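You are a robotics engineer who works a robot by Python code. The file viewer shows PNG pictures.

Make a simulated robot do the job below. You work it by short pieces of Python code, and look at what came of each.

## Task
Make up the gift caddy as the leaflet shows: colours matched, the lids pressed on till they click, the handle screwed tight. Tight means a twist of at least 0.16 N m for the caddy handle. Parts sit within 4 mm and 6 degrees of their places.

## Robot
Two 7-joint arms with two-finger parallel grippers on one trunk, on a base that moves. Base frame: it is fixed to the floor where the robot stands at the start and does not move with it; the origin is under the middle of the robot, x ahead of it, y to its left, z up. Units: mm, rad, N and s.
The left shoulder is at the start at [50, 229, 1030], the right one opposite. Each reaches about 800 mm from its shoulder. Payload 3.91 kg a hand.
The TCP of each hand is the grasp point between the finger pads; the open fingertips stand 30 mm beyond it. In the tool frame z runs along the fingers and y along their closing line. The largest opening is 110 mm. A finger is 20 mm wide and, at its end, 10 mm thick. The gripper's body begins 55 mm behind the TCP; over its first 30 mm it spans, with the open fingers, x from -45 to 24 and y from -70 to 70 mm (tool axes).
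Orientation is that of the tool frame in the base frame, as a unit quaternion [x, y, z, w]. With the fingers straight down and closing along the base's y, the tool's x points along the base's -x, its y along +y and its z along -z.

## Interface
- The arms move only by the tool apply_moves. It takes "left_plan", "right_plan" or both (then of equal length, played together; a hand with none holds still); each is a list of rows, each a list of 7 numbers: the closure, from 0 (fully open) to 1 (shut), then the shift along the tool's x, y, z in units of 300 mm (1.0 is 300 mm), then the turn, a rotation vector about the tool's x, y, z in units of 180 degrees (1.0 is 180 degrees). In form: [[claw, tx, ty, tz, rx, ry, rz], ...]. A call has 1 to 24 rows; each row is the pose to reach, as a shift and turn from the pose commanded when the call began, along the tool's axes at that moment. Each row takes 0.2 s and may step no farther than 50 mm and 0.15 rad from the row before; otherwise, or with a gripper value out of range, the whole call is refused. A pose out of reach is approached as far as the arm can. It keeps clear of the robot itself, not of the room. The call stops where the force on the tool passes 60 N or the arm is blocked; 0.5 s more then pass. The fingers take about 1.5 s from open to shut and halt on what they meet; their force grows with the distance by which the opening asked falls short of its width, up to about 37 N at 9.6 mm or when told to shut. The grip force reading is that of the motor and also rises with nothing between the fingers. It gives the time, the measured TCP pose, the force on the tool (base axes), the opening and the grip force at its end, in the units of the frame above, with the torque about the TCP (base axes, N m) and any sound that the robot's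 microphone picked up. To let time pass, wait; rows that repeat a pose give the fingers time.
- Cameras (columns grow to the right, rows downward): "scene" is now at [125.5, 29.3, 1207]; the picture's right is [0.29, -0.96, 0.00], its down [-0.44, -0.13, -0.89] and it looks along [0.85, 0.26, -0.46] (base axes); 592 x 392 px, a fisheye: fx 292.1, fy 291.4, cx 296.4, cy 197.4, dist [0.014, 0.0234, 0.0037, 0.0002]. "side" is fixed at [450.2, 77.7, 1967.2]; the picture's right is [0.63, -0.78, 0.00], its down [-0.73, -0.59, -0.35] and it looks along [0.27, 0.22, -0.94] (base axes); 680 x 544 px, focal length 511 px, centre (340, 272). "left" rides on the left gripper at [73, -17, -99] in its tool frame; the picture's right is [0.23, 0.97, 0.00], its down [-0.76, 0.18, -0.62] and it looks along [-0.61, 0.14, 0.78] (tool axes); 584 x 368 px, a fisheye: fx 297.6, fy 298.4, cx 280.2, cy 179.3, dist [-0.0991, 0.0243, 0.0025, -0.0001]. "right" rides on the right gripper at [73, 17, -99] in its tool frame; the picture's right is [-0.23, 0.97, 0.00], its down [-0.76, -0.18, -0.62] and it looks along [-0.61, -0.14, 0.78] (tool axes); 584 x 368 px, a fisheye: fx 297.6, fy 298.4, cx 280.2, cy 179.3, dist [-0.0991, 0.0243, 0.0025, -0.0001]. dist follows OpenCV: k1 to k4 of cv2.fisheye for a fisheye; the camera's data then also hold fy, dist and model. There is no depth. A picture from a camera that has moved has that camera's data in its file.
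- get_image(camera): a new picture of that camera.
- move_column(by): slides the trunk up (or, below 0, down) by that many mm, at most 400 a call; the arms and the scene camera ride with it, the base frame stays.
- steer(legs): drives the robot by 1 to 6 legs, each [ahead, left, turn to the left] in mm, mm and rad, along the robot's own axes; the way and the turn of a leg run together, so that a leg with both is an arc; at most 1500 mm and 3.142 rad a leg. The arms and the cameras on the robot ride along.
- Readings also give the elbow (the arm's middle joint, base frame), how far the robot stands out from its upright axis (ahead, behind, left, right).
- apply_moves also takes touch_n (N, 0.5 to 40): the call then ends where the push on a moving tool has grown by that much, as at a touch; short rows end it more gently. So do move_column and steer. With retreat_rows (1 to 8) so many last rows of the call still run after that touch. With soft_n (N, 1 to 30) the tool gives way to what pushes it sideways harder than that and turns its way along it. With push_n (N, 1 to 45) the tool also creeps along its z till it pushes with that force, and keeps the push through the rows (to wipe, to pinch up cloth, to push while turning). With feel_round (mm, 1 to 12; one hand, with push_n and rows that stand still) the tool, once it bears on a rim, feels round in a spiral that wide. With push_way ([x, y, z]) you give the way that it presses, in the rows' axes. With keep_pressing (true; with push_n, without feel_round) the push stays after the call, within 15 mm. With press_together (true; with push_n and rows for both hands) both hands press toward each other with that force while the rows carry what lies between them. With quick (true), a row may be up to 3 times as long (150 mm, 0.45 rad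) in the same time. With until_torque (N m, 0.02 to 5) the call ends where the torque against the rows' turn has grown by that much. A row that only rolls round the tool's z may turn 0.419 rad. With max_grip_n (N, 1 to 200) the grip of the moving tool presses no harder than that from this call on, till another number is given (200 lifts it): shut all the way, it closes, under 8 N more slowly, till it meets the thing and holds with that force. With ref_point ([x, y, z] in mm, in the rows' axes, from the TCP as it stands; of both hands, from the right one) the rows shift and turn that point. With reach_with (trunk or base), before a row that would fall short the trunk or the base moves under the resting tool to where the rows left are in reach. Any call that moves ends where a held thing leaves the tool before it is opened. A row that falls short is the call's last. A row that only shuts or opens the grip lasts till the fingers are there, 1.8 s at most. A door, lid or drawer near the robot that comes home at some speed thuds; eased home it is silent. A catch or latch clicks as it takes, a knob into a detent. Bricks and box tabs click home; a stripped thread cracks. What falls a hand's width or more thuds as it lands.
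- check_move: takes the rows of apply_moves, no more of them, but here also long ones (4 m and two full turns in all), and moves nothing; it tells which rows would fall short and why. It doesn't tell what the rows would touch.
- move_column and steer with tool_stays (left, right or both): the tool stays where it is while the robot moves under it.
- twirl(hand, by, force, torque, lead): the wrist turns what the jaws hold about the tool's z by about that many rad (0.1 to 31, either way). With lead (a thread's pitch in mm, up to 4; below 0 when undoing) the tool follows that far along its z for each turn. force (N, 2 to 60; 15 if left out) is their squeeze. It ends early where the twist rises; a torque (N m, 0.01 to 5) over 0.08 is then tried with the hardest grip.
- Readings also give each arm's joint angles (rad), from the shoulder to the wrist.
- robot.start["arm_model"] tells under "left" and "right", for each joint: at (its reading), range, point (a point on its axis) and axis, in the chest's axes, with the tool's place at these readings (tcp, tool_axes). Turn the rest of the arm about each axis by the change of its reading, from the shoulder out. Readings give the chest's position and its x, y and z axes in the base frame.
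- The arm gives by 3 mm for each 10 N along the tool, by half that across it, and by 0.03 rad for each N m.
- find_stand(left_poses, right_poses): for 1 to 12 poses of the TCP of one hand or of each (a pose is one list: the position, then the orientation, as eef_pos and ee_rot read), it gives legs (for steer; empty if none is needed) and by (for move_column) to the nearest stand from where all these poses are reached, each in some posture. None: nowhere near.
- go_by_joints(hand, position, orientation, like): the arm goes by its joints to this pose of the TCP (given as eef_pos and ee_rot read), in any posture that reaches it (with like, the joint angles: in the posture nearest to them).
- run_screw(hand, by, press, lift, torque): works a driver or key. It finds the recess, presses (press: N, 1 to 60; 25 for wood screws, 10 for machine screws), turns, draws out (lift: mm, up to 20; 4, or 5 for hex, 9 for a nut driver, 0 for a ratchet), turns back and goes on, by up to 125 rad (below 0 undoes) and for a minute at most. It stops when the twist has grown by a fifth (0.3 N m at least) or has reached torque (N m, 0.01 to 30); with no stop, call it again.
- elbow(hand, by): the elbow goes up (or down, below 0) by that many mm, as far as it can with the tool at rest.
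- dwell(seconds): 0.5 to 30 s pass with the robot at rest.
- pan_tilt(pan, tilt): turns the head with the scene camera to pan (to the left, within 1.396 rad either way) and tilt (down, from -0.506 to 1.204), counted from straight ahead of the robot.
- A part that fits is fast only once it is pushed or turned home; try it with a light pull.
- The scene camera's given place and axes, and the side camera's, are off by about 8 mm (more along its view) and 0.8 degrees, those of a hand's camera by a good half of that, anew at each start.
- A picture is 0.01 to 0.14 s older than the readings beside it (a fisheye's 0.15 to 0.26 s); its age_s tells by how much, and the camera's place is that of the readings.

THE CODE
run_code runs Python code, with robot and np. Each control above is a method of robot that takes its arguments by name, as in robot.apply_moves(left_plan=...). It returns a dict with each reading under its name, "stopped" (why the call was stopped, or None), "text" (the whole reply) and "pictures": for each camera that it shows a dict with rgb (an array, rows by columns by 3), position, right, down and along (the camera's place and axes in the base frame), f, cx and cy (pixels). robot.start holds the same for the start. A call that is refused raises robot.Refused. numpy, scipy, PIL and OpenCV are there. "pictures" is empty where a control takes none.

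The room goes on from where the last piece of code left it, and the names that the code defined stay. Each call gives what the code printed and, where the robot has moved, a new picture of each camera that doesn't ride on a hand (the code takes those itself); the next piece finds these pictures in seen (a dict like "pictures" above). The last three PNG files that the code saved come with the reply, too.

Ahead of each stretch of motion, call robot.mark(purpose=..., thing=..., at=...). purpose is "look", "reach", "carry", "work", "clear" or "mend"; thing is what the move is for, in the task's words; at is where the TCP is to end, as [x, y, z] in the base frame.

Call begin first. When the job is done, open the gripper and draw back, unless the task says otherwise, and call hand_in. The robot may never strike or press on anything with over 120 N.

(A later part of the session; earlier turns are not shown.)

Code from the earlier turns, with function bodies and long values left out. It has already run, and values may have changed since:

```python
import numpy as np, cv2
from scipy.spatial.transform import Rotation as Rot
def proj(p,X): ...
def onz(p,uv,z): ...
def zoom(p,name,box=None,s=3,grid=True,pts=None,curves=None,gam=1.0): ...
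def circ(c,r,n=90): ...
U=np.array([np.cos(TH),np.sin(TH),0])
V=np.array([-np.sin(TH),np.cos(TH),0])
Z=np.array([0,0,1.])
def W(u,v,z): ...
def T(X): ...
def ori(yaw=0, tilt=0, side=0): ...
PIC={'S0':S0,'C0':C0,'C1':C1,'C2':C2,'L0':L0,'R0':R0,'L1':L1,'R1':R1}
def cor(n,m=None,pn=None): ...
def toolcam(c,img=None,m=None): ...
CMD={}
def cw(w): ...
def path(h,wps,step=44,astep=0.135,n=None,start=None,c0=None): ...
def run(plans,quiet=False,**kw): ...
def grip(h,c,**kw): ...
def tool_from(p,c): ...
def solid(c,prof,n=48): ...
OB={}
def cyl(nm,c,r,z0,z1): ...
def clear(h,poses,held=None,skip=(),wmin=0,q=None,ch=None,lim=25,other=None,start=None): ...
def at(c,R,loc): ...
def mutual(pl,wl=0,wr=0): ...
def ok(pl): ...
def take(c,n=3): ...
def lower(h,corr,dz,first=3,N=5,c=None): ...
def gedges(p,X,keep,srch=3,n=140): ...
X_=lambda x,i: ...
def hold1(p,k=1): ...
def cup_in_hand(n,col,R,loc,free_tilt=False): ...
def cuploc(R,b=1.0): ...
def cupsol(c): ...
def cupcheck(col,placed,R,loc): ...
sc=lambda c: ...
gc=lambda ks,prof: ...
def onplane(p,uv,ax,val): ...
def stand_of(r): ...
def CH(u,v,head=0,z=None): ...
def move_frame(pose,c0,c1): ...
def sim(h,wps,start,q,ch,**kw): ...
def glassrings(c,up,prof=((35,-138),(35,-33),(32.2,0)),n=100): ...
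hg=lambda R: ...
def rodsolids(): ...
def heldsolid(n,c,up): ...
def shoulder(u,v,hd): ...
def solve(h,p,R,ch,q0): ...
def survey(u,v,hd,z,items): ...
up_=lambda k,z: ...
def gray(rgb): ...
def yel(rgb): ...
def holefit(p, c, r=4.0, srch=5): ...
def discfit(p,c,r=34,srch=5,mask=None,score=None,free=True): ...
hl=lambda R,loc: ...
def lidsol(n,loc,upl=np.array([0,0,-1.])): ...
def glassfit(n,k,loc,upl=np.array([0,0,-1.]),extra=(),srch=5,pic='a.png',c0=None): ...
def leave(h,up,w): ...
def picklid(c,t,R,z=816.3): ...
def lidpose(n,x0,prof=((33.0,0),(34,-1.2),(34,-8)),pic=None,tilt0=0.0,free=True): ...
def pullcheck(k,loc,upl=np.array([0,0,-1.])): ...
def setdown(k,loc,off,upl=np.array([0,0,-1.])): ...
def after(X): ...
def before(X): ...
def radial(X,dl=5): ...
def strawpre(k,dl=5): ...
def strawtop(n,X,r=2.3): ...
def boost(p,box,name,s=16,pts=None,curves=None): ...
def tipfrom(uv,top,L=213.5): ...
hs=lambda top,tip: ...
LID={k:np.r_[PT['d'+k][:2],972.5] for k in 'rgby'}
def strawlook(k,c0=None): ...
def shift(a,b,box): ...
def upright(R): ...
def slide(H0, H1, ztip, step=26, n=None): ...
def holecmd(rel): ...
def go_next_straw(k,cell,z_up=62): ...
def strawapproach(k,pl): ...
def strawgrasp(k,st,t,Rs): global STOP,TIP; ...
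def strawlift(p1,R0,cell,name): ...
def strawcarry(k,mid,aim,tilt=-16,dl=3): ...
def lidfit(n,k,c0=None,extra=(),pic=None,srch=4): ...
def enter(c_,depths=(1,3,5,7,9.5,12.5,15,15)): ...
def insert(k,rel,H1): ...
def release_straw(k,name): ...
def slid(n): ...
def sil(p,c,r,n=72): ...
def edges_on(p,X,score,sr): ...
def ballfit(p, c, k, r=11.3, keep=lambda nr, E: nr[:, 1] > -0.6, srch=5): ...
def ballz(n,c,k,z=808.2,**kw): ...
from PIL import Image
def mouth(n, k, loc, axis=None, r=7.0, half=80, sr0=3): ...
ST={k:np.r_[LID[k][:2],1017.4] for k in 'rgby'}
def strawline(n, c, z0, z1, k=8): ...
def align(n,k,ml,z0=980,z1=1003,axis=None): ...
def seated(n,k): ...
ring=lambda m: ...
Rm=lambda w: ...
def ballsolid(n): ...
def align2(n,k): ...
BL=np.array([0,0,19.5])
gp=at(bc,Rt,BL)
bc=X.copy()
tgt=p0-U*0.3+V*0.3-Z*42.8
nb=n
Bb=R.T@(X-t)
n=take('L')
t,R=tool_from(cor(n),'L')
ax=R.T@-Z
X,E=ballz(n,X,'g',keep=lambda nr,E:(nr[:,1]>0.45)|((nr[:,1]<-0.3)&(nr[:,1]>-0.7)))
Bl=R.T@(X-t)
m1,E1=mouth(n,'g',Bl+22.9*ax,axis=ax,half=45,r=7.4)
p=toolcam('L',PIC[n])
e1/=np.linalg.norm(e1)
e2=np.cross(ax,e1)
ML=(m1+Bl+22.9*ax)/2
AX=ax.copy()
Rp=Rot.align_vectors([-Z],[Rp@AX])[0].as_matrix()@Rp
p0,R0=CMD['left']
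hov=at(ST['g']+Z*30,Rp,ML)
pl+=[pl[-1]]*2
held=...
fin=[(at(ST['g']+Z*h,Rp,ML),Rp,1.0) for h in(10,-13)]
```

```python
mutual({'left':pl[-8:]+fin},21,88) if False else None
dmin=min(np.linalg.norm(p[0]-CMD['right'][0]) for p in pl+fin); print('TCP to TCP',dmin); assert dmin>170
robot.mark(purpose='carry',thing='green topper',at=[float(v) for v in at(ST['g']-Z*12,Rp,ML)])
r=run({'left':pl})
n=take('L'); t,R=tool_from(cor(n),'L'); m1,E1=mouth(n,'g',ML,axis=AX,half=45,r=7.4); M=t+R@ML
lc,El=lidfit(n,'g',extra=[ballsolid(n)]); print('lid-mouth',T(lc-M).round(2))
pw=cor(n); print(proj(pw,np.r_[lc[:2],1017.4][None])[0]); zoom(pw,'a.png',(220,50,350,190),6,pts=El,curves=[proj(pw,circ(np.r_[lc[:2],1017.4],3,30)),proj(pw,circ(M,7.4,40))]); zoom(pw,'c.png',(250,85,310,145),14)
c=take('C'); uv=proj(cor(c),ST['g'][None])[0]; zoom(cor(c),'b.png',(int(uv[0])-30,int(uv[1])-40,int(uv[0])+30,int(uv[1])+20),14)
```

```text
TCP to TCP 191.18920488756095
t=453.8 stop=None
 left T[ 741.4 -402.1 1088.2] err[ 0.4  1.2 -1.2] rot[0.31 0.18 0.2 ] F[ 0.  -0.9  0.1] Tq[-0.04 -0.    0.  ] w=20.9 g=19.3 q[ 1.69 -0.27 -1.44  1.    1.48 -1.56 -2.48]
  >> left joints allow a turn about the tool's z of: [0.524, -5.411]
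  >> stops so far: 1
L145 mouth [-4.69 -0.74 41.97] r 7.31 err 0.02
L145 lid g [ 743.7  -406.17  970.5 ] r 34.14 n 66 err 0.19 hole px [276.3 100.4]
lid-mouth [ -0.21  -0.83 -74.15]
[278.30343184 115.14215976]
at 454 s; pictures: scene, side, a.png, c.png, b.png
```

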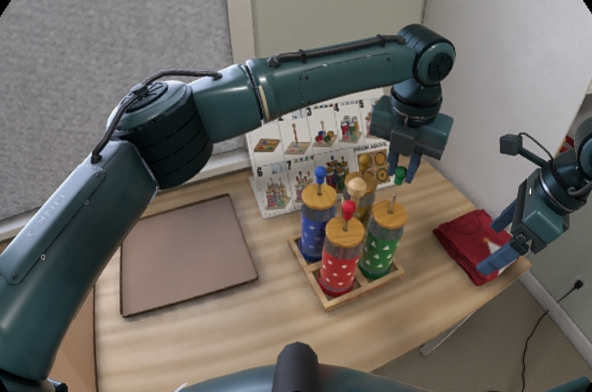

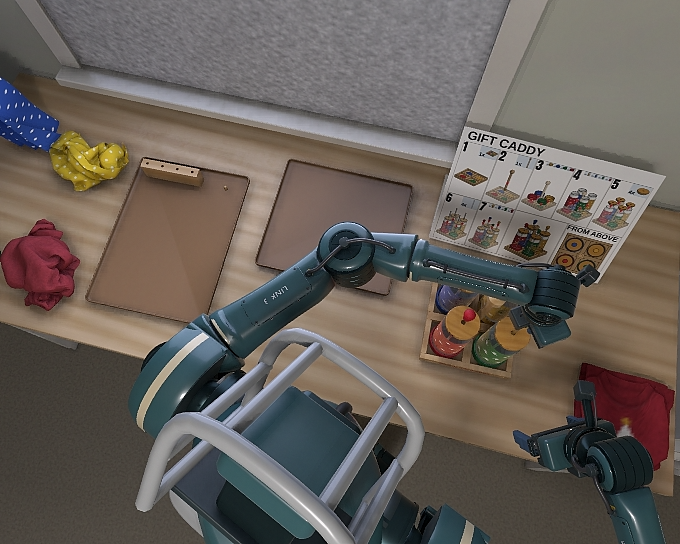

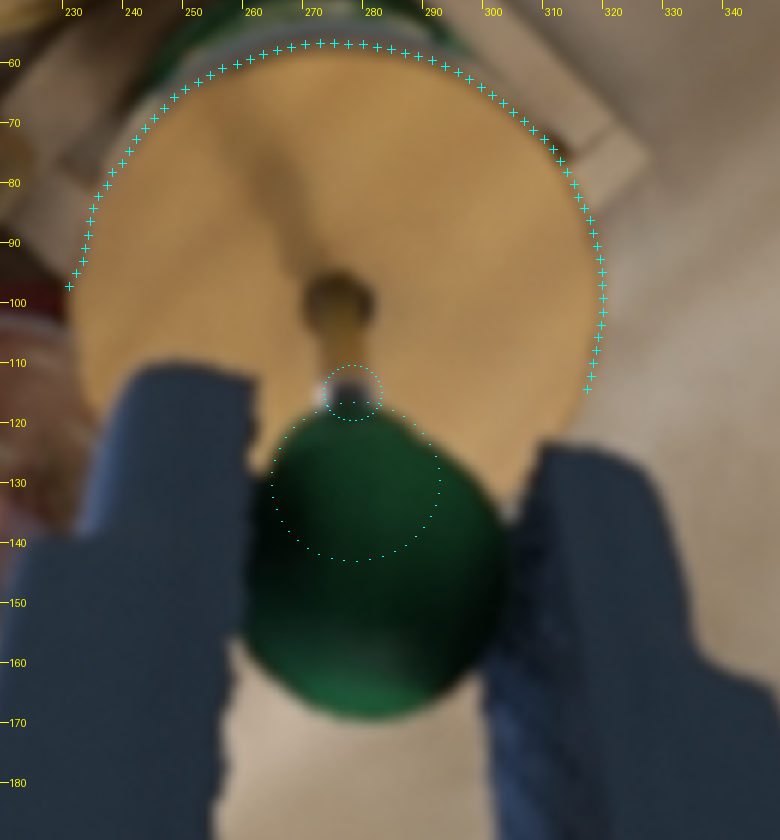

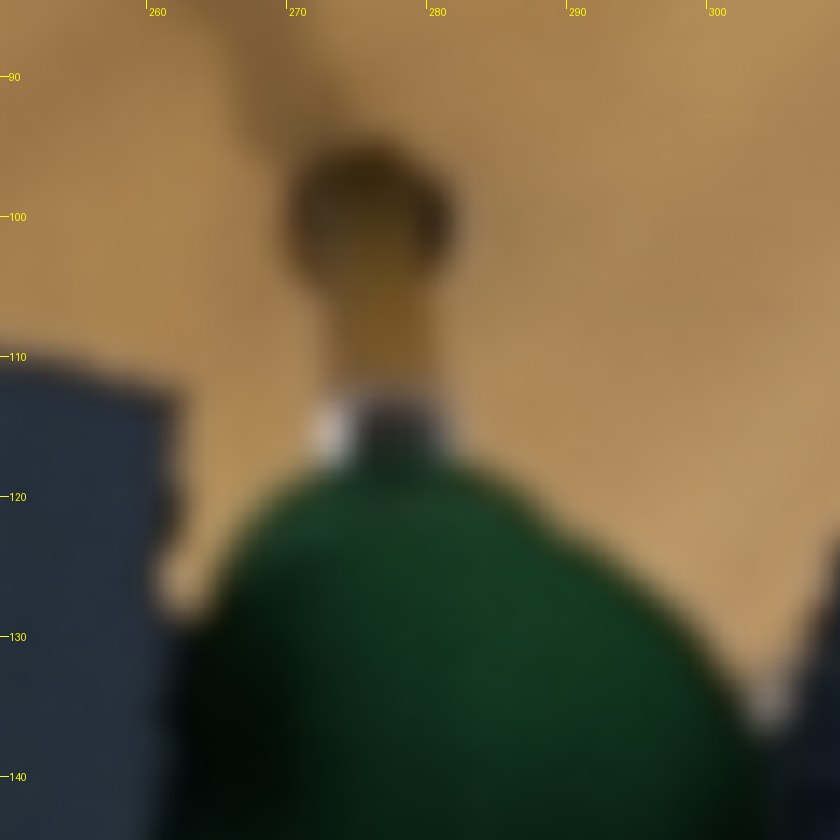

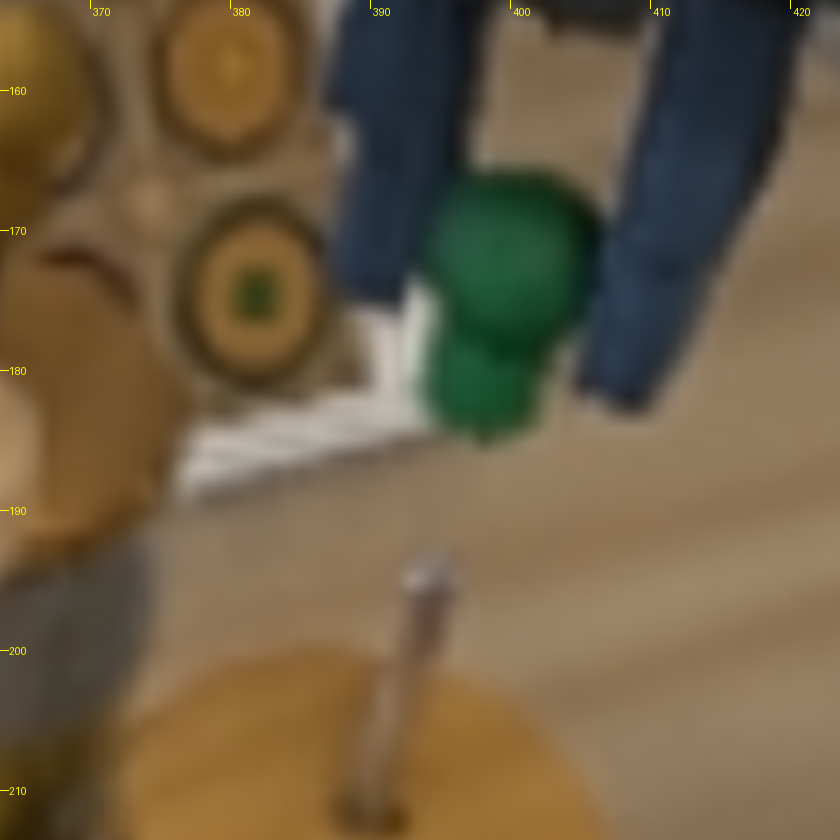

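```python
S=onz(pw,np.array([[277.1,116.1]]*2),1017.4)[0]; lean=S-lc; lean[2]=0
ML=np.array([-4.65,-0.6,42.0]); M=t+R@ML; d=S-M; print('lean',T(lean).round(2),'d',T(d).round(2))
corr=d+V*0.6+U*0.1
pl=lower('left',corr,-d[2]-3.5,first=8,N=3); r=run({'left':pl+[pl[-1]]*2})
n=take('L'); d=align2(n,'g')
```

```text
lean [0.1  0.96 0.  ] d [-2.900e-01 -2.000e-02 -2.922e+01]
t=454.9 stop=None
 left T[ 741.1 -402.2 1061.2] err[ 0.3  0.5 -2.5] rot[0.38 0.27 0.31] F[-0.4 -0.6  0.7] Tq[0.03 0.01 0.04] w=20.9 g=19.5 q[ 1.66 -0.26 -1.49  1.03  1.48 -1.51 -2.46]
  >> left joints allow a turn about the tool's z of: [0.524, -5.411]
  >> stops so far: 1
L146 lid g [ 743.64 -407.54  970.5 ] r 34.14 n 62 err 0.27 hole px [278.9 107. ]
d [-0.37 -1.39 -2.46]
at 455 s; pictures: scene, side, a.png, b.png
```

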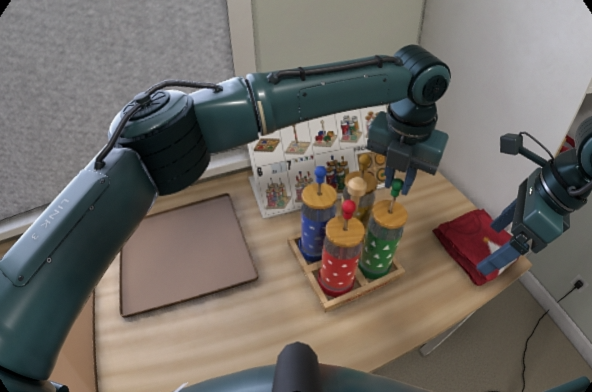

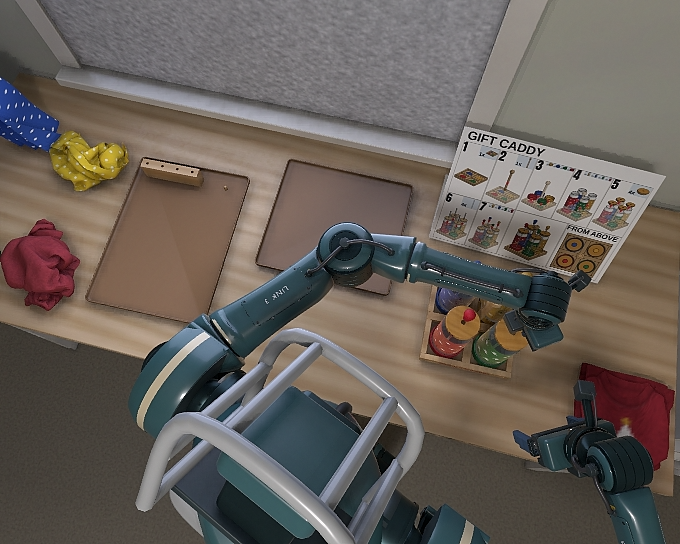

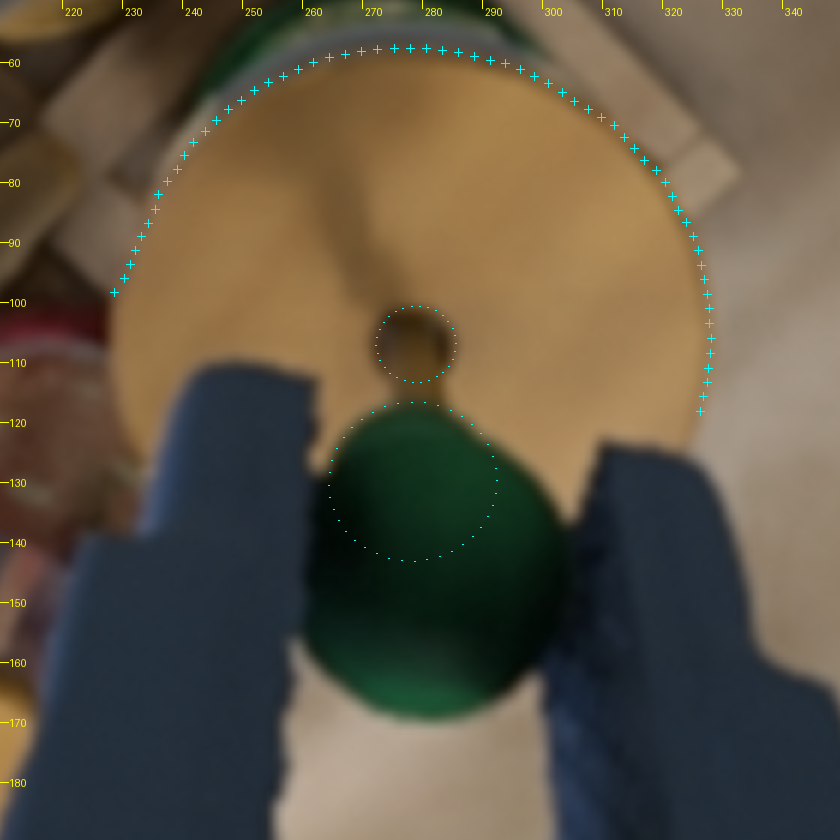

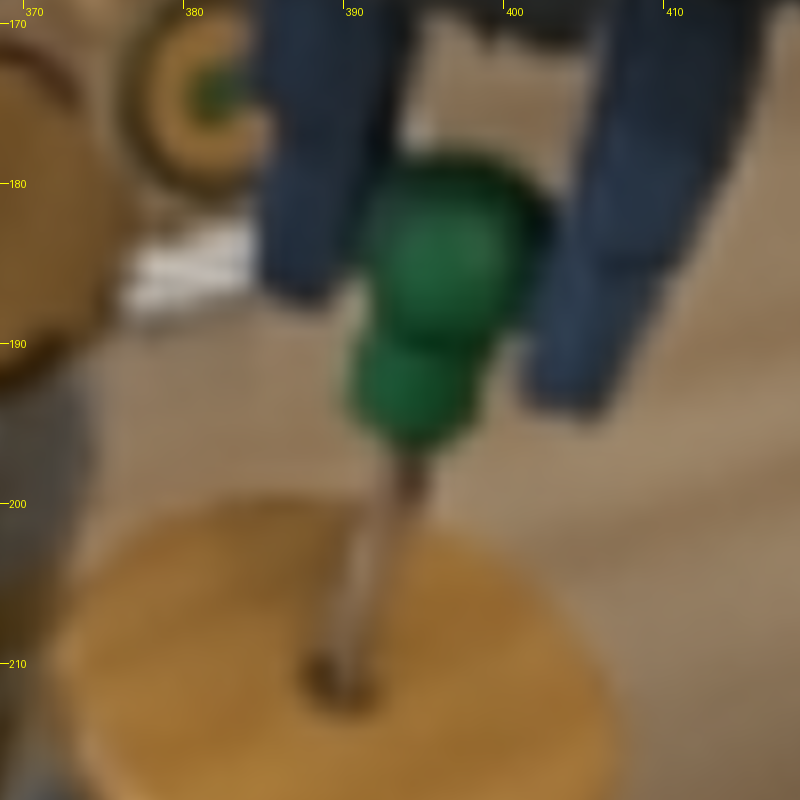

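```python
robot.mark(purpose='work',thing='green topper onto the straw',at=[float(v) for v in at(ST['g']-Z*12,Rp,ML)])
r=enter(d*0.85,depths=(0.3,1.2,3,6,9.5,12.5,14.5,16.5,18.5))
n=take('L'); d=align2(n,'g')
```

```text
t=457.3 stop=stopped in row 9 (left hand): the force on the tool changed by as much as was asked; the commanded pose now lies on the row's line, as far along as the tool got
 left T[ 738.3 -402.9 1048.1] err[-2.2  1.   2.9] rot[0.3  0.19 0.31] F[ 0.  -0.4  0.7] Tq[-0.01 -0.02  0.03] w=20.9 g=19.1 q[ 1.63 -0.26 -1.5   1.03  1.46 -1.49 -2.46]
  >> left joints allow a turn about the tool's z of: [0.524, -5.585]
  >> stops so far: 1
  >> stopped in row 9 (left hand): the force on the tool changed by as much as was asked; the commanded pose now lies on the row's line, as far along as the tool got
L147 lid g [ 743.97 -407.35  970.5 ] r 34.11 n 61 err 0.29 hole px [275.8 112.4]
d [ 1.16  0.53 11.18]
at 457 s; pictures: scene, side, a.png, b.png
```

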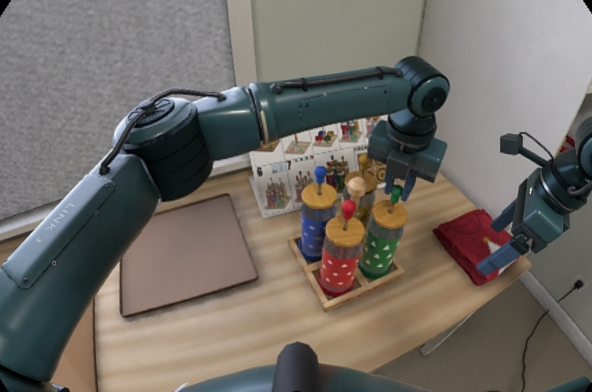

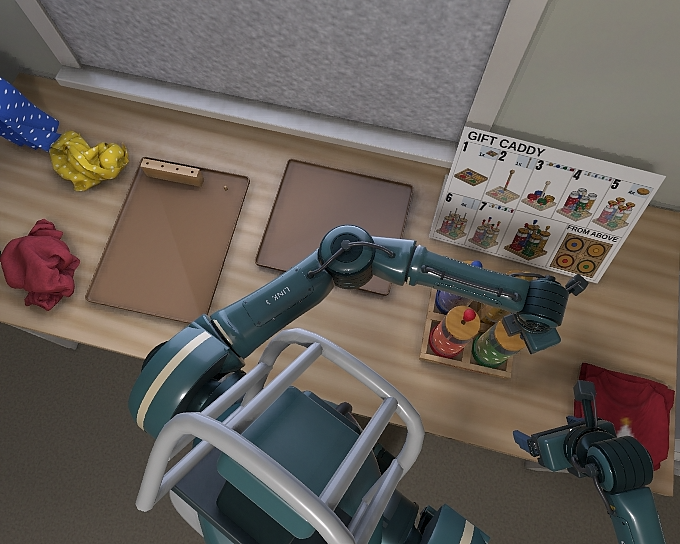

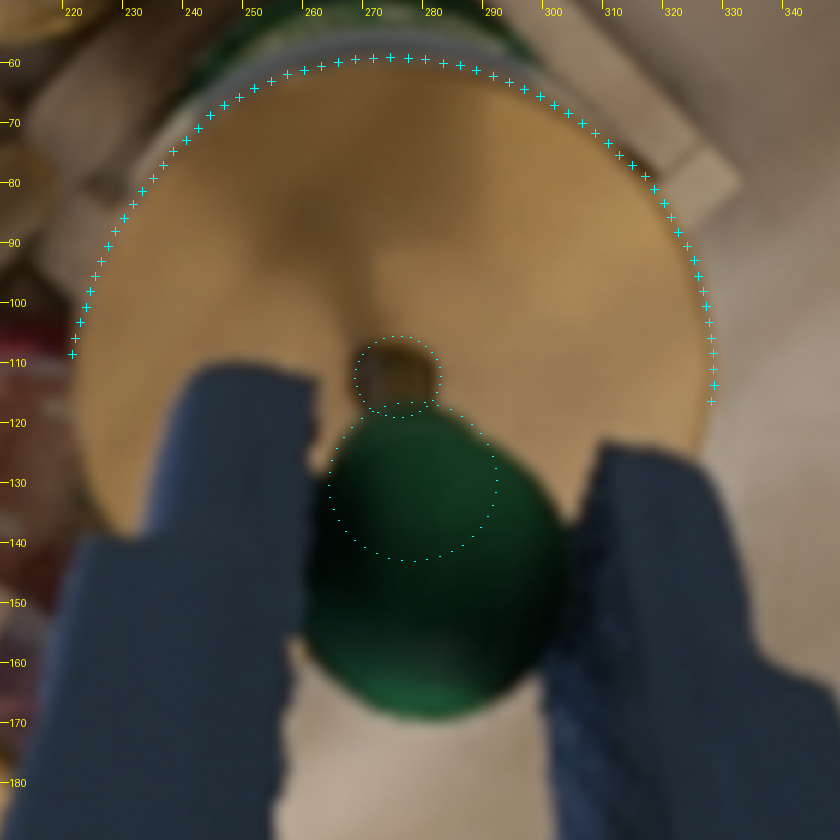

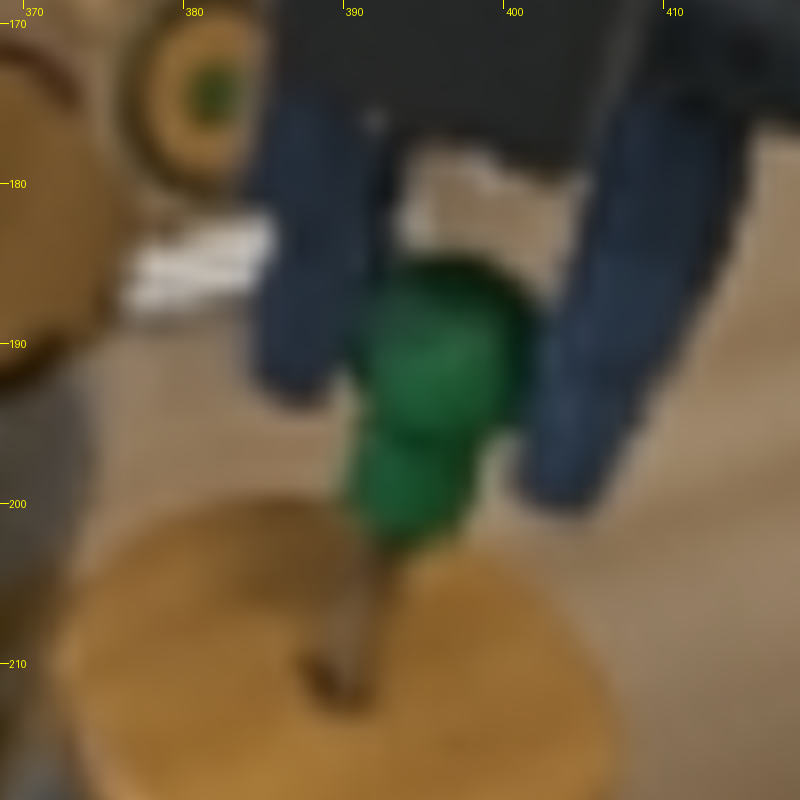

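```python
p0,R0=CMD['left']; p1=p0-Z*3.2+U*0.5
r=run({'left':[((p0+p1)/2,R0,1.0),(p1,R0,1.0),(p1,R0,1.0)]})
Fz=r['left_contact_force'][2]; n=take('L'); d=align2(n,'g')
if not r['stopped'] and 2<Fz<15 and d[2]>10.8:
    robot.mark(purpose='clear',thing='green topper',at=[float(v) for v in p1+Z*50])
    r=run({'left':[(p1+Z*1.8,R0,1.0),(p1+Z*1.8,R0,cw(36)),(p1+Z*15,R0,cw(36)),(p1+Z*37,R0,cw(36)),(p1+Z*50,R0,cw(36)),(p1+Z*50,R0,cw(36))]})
n=take('L'); lc,El=lidfit(n,'g',extra=[solid([0,0],[(11.5,1005),(11.5,1039)],24)+np.r_[LID['g'][:2],0]]); X,E=ballz(n,np.r_[lc[:2],1028.3],'g',z=1028.3); print('ball-lid',T(X-lc).round(2))
zoom(cor(n),'a.png',(210,40,350,190),6,pts=np.r_[E,El])
c=take('C'); uv=proj(cor(c),ST['g'][None])[0]; zoom(cor(c),'b.png',(int(uv[0])-25,int(uv[1])-25,int(uv[0])+25,int(uv[1])+25),16)
cyl('tpg',LID['g'][:2],11.5,1005,1040)
```

```text
t=458.0 stop=None
 left T[ 740.  -402.9 1047.3] err[-1.   1.  -0.1] rot[0.16 0.16 0.08] F[0.4 0.  4.8] Tq[-0.06 -0.   -0.03] w=20.9 g=19.2 q[ 1.63 -0.26 -1.5   1.04  1.46 -1.49 -2.45]
  >> left joints allow a turn about the tool's z of: [0.524, -5.585]
  >> stops so far: 1
L148 lid g [ 743.94 -407.33  970.5 ] r 34.09 n 61 err 0.32 hole px [276.8 112.4]
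d [ 0.86 -0.09 11.59]
t=459.6 stop=None
 left T[ 740.6 -403.4 1094.3] err[-0.4  0.5 -3.1] rot[ 0.57 -0.05  0.24] F[ 0.2 -0.1  0.4] Tq[-0.03 -0.01  0.  ] w=35.8 g=0.1 q[ 1.71 -0.28 -1.44  0.98  1.49 -1.57 -2.49]
  >> left joints allow a turn about the tool's z of: [0.349, -5.411]
  >> stops so far: 1
L149 lid g [ 743.2  -404.84  970.5 ] r 35.20 n 76 err 0.14 hole px [275.  101.4]
L149 ball [ 743.25 -404.71 1028.3 ] r 10.76 err 0.10
ball-lid [5.00e-02 1.30e-01 5.58e+01]
at 460 s; pictures: scene, side, a.png, b.png
```

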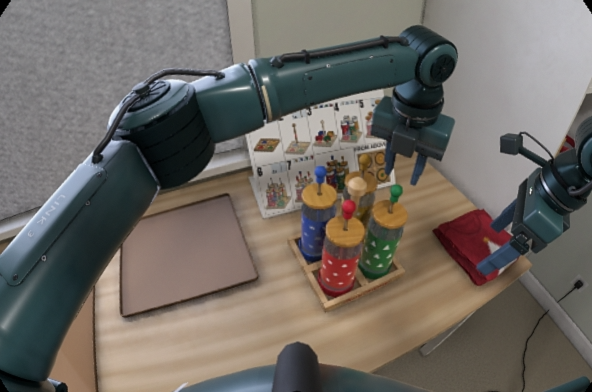

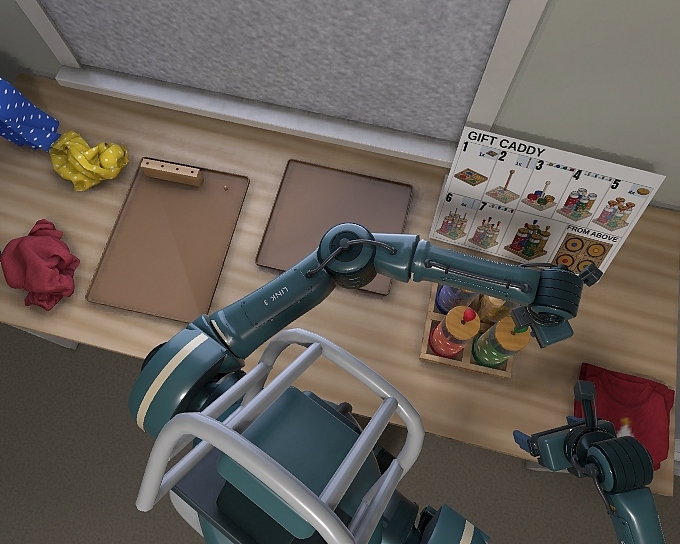

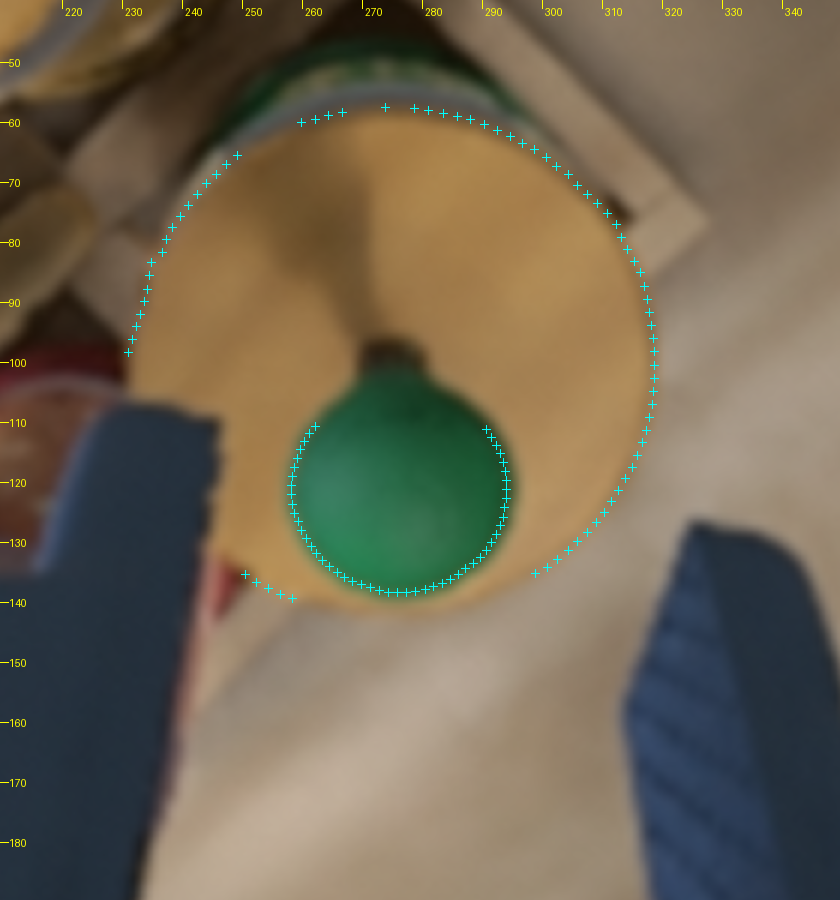

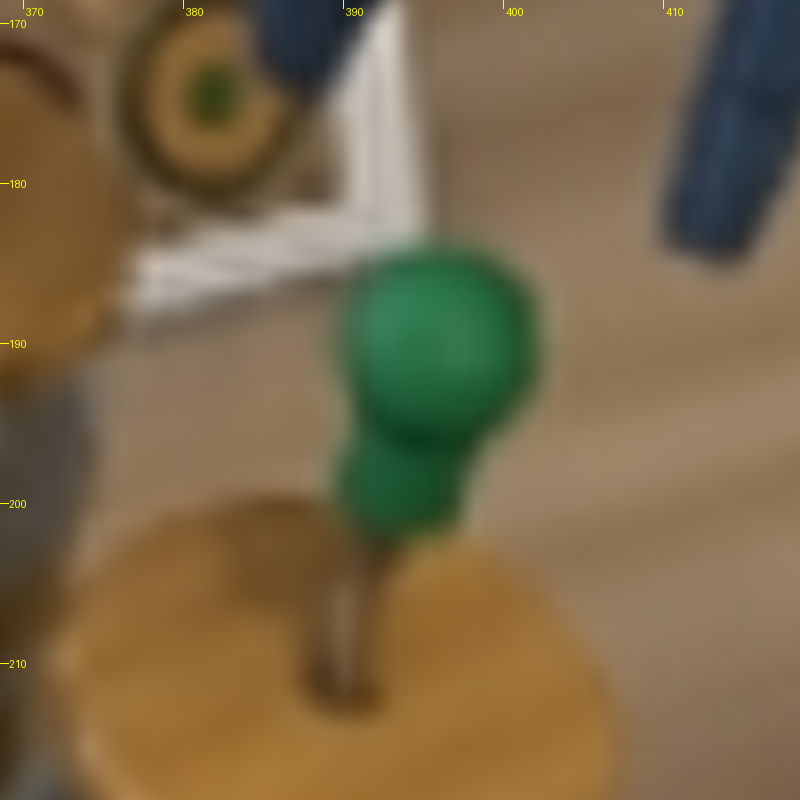

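```python
p0,R0=CMD['left']; home=W(800,-60,1110); Rh=ori(radial(home,8),-8)
pl=path('left',[(p0+Z*16+V*40,R0,cw(45),25),(home,Rh,0.0,0)])
clear('left',pl,wmin=0,lim=60); ok({'left':pl}); print([T(p[0]).round().tolist() for p in pl])
```

```text
left 10 rows; ik err 0.0 q [ 1.68  0.82 -1.32  2.08  1.67 -1.77 -1.91] limit margin [1.25 0.17 1.14 0.43 1.2  0.24 0.54] elbow [ 797.  241. 1221.]
    [(31.9, 'finger', 'tpg', 0), (41.3, 'finger', 'tpr', 3), (43.0, 'finger', 'knob', 0), (54.8, 'finger', 'sg', 0)]
every row is in reach
[[741.0, -383.0, 1106.0], [745.0, -344.0, 1113.0], [753.0, -304.0, 1113.0], [760.0, -265.0, 1112.0], [768.0, -225.0, 1112.0], [776.0, -185.0, 1111.0], [783.0, -145.0, 1111.0], [791.0, -106.0, 1111.0], [797.0, -74.0, 1110.0], [800.0, -60.0, 1110.0]]
at 460 s; pictures: scene, side
```

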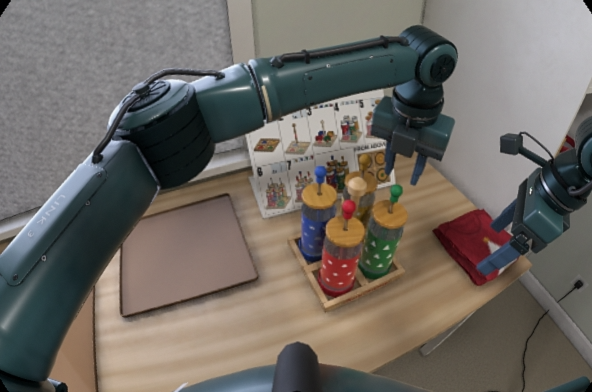

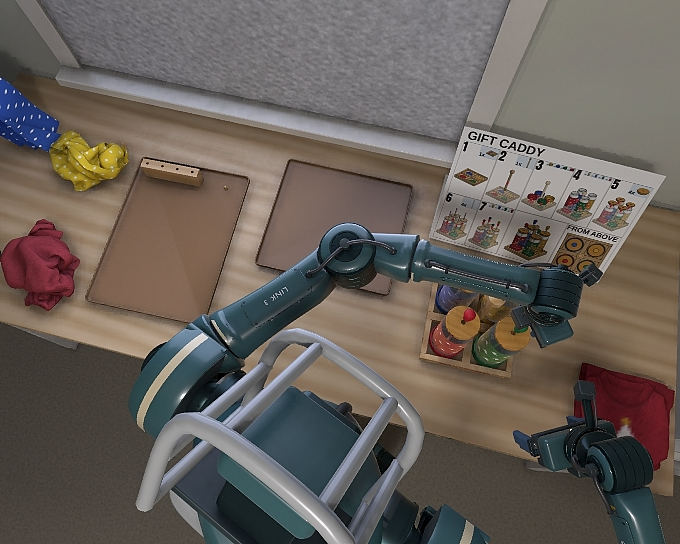

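```python
robot.mark(purpose='clear',thing='gift caddy',at=[float(v) for v in home])
r=run({'left':pl+[pl[-1]]})
c=take('C'); pc=cor(c); zoom(pc,'a.png',(230,80,430,320),4.5,grid=False)
for k in 'rgby':
    try:
        X,E=ballz(c,np.r_[LID[k][:2],1028.3],k,z=1028.3,srch=3); print(k,'ball - lid centre',T(X-LID[k]).round(1))
    except Exception as e: print(k,e)
s=robot.get_image(camera='side')['pictures']['side']['rgb']
Image.fromarray(s[110:400,400:680]).resize((1120,1160),Image.LANCZOS).save('b.png')
s0=robot.start['pictures']['side']['rgb']
Image.fromarray(np.hstack([s0,s])).save('c.png')
```

```text
t=462.1 stop=None
 left T[ 801.7  -61.  1109.2] err[ 1.7 -1.  -0.8] rot[0.52 0.1  0.06] F[ 1.  -0.7  0.5] Tq[-0.01 -0.    0.  ] w=109.5 g=0.1 q[ 1.69  0.81 -1.34  2.08  1.67 -1.77 -1.91]
  >> left joints allow a turn about the tool's z of: [1.047, -4.887]
  >> stops so far: 1
C63 ball [ 743.2  -307.78 1028.3 ] r 10.84 err 0.06
r ball - lid centre [-1.1 -0.6 55.8]
C63 ball [ 742.34 -405.74 1028.3 ] r 10.08 err 0.11
g ball - lid centre [-1.5  0.8 55.8]
C63 ball [ 843.55 -308.46 1028.3 ] r 9.87 err 0.13
b ball - lid centre [-0.7 -1.6 55.8]
C63 ball [ 844.13 -406.73 1028.3 ] r 13.46 err 0.18
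y ball - lid centre [-0.5 -0.4 55.8]
at 462 s; pictures: scene, side, a.png, b.png, c.png
```

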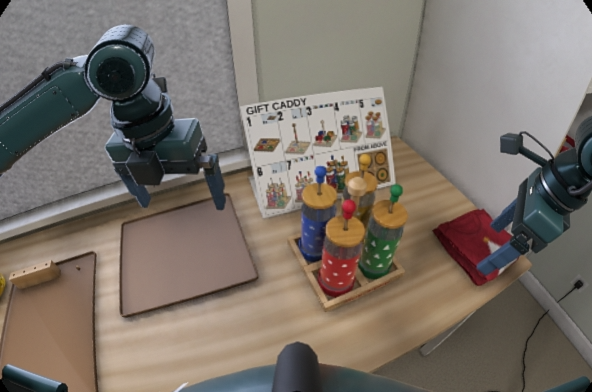

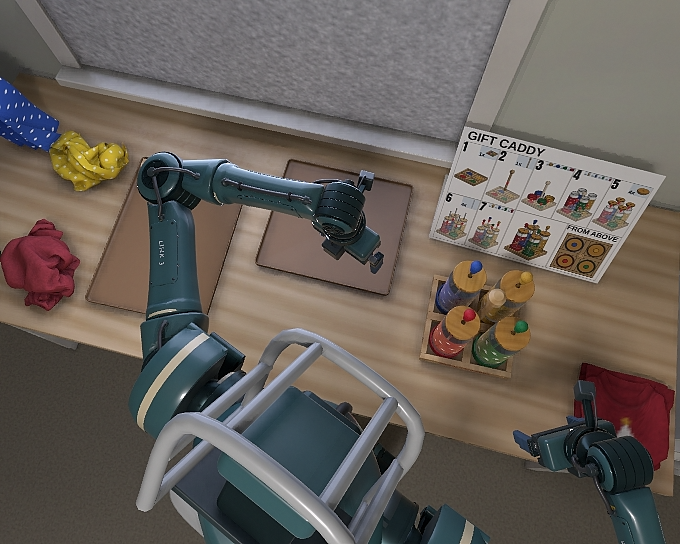

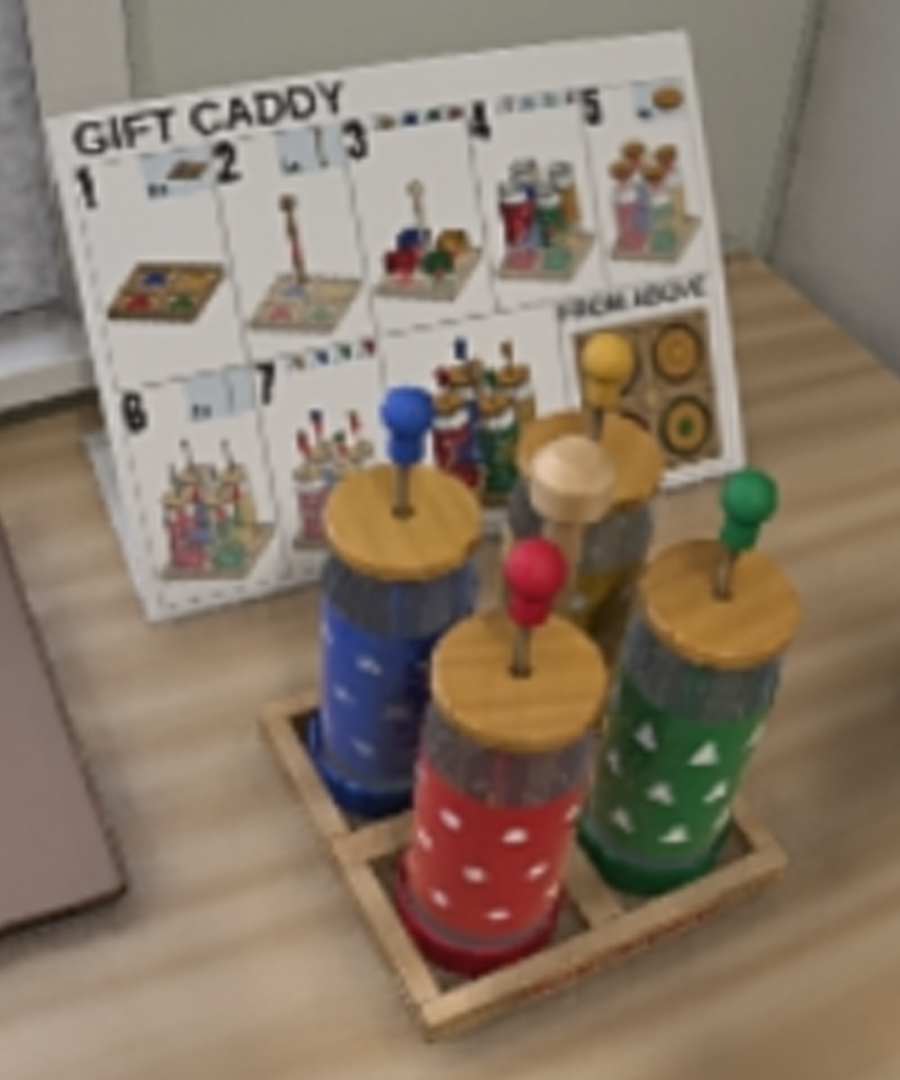

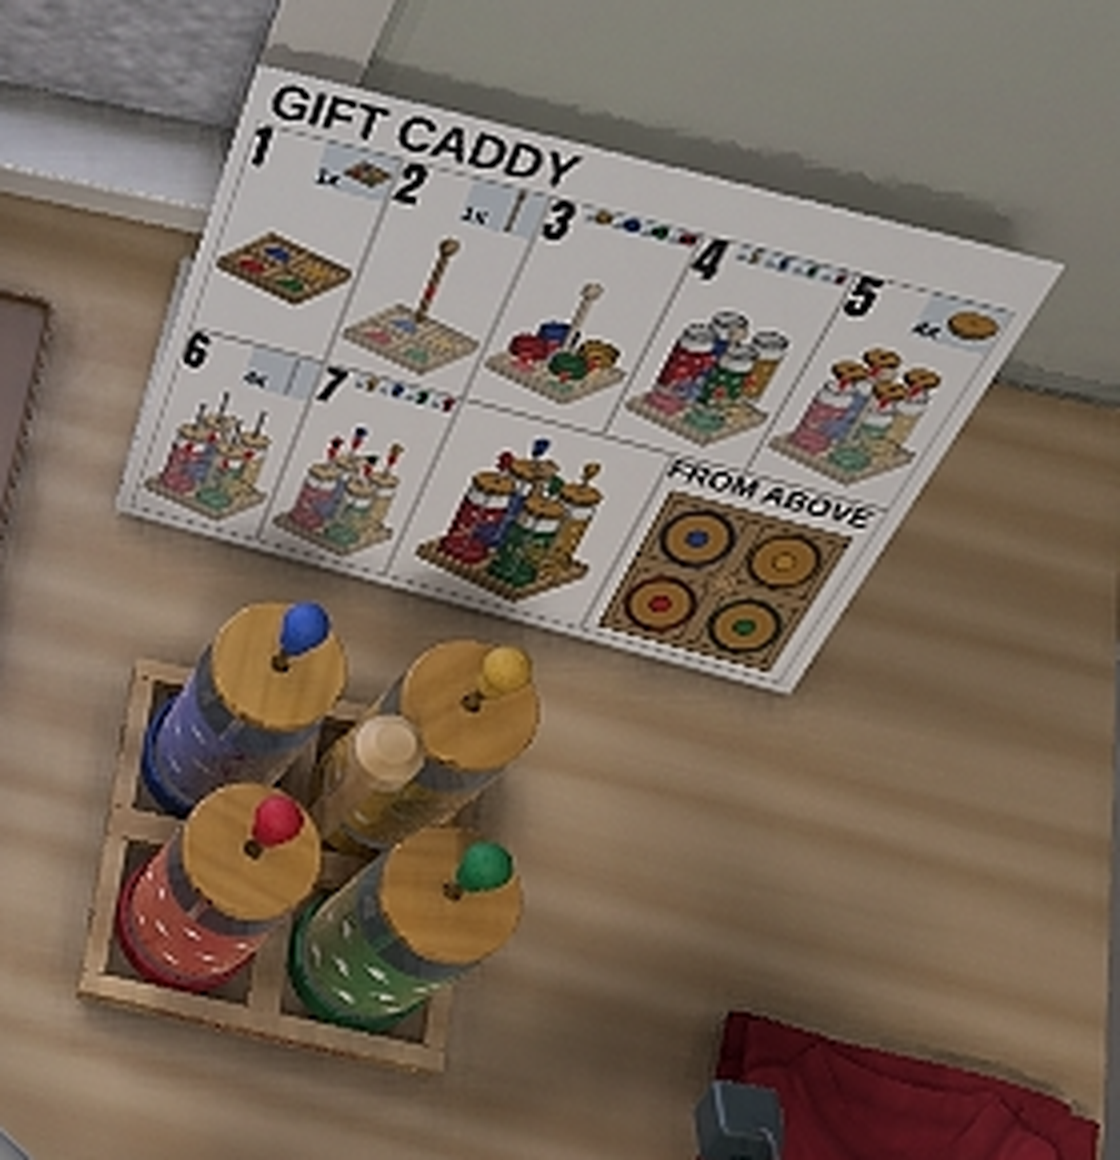

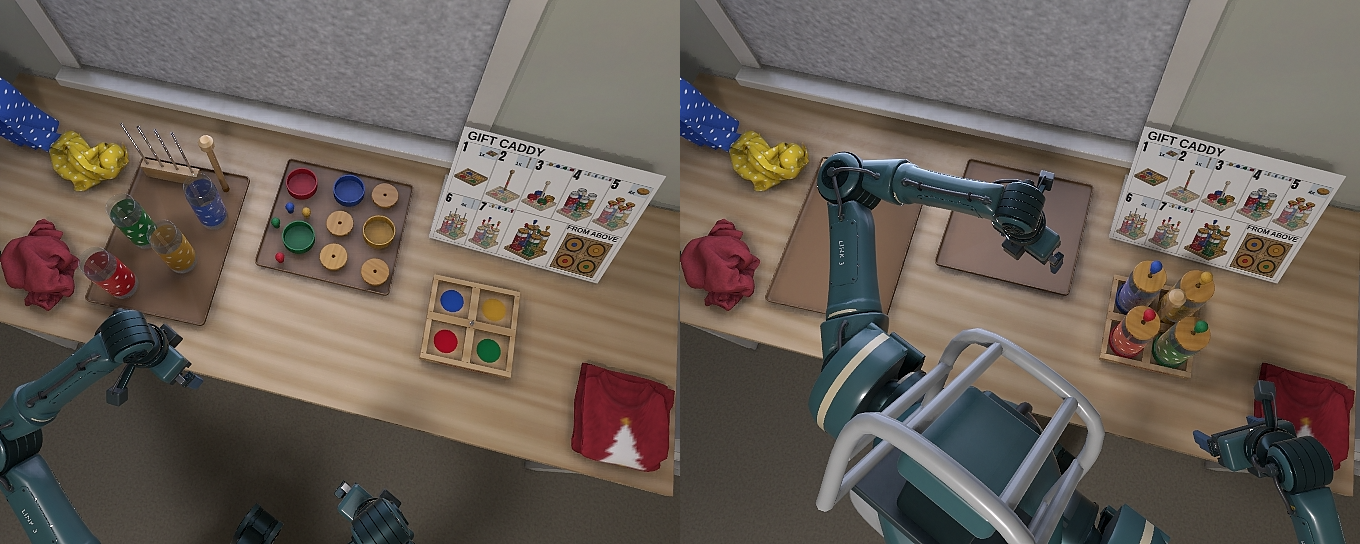

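Request:
hand_in()

```text
Handed in.
```

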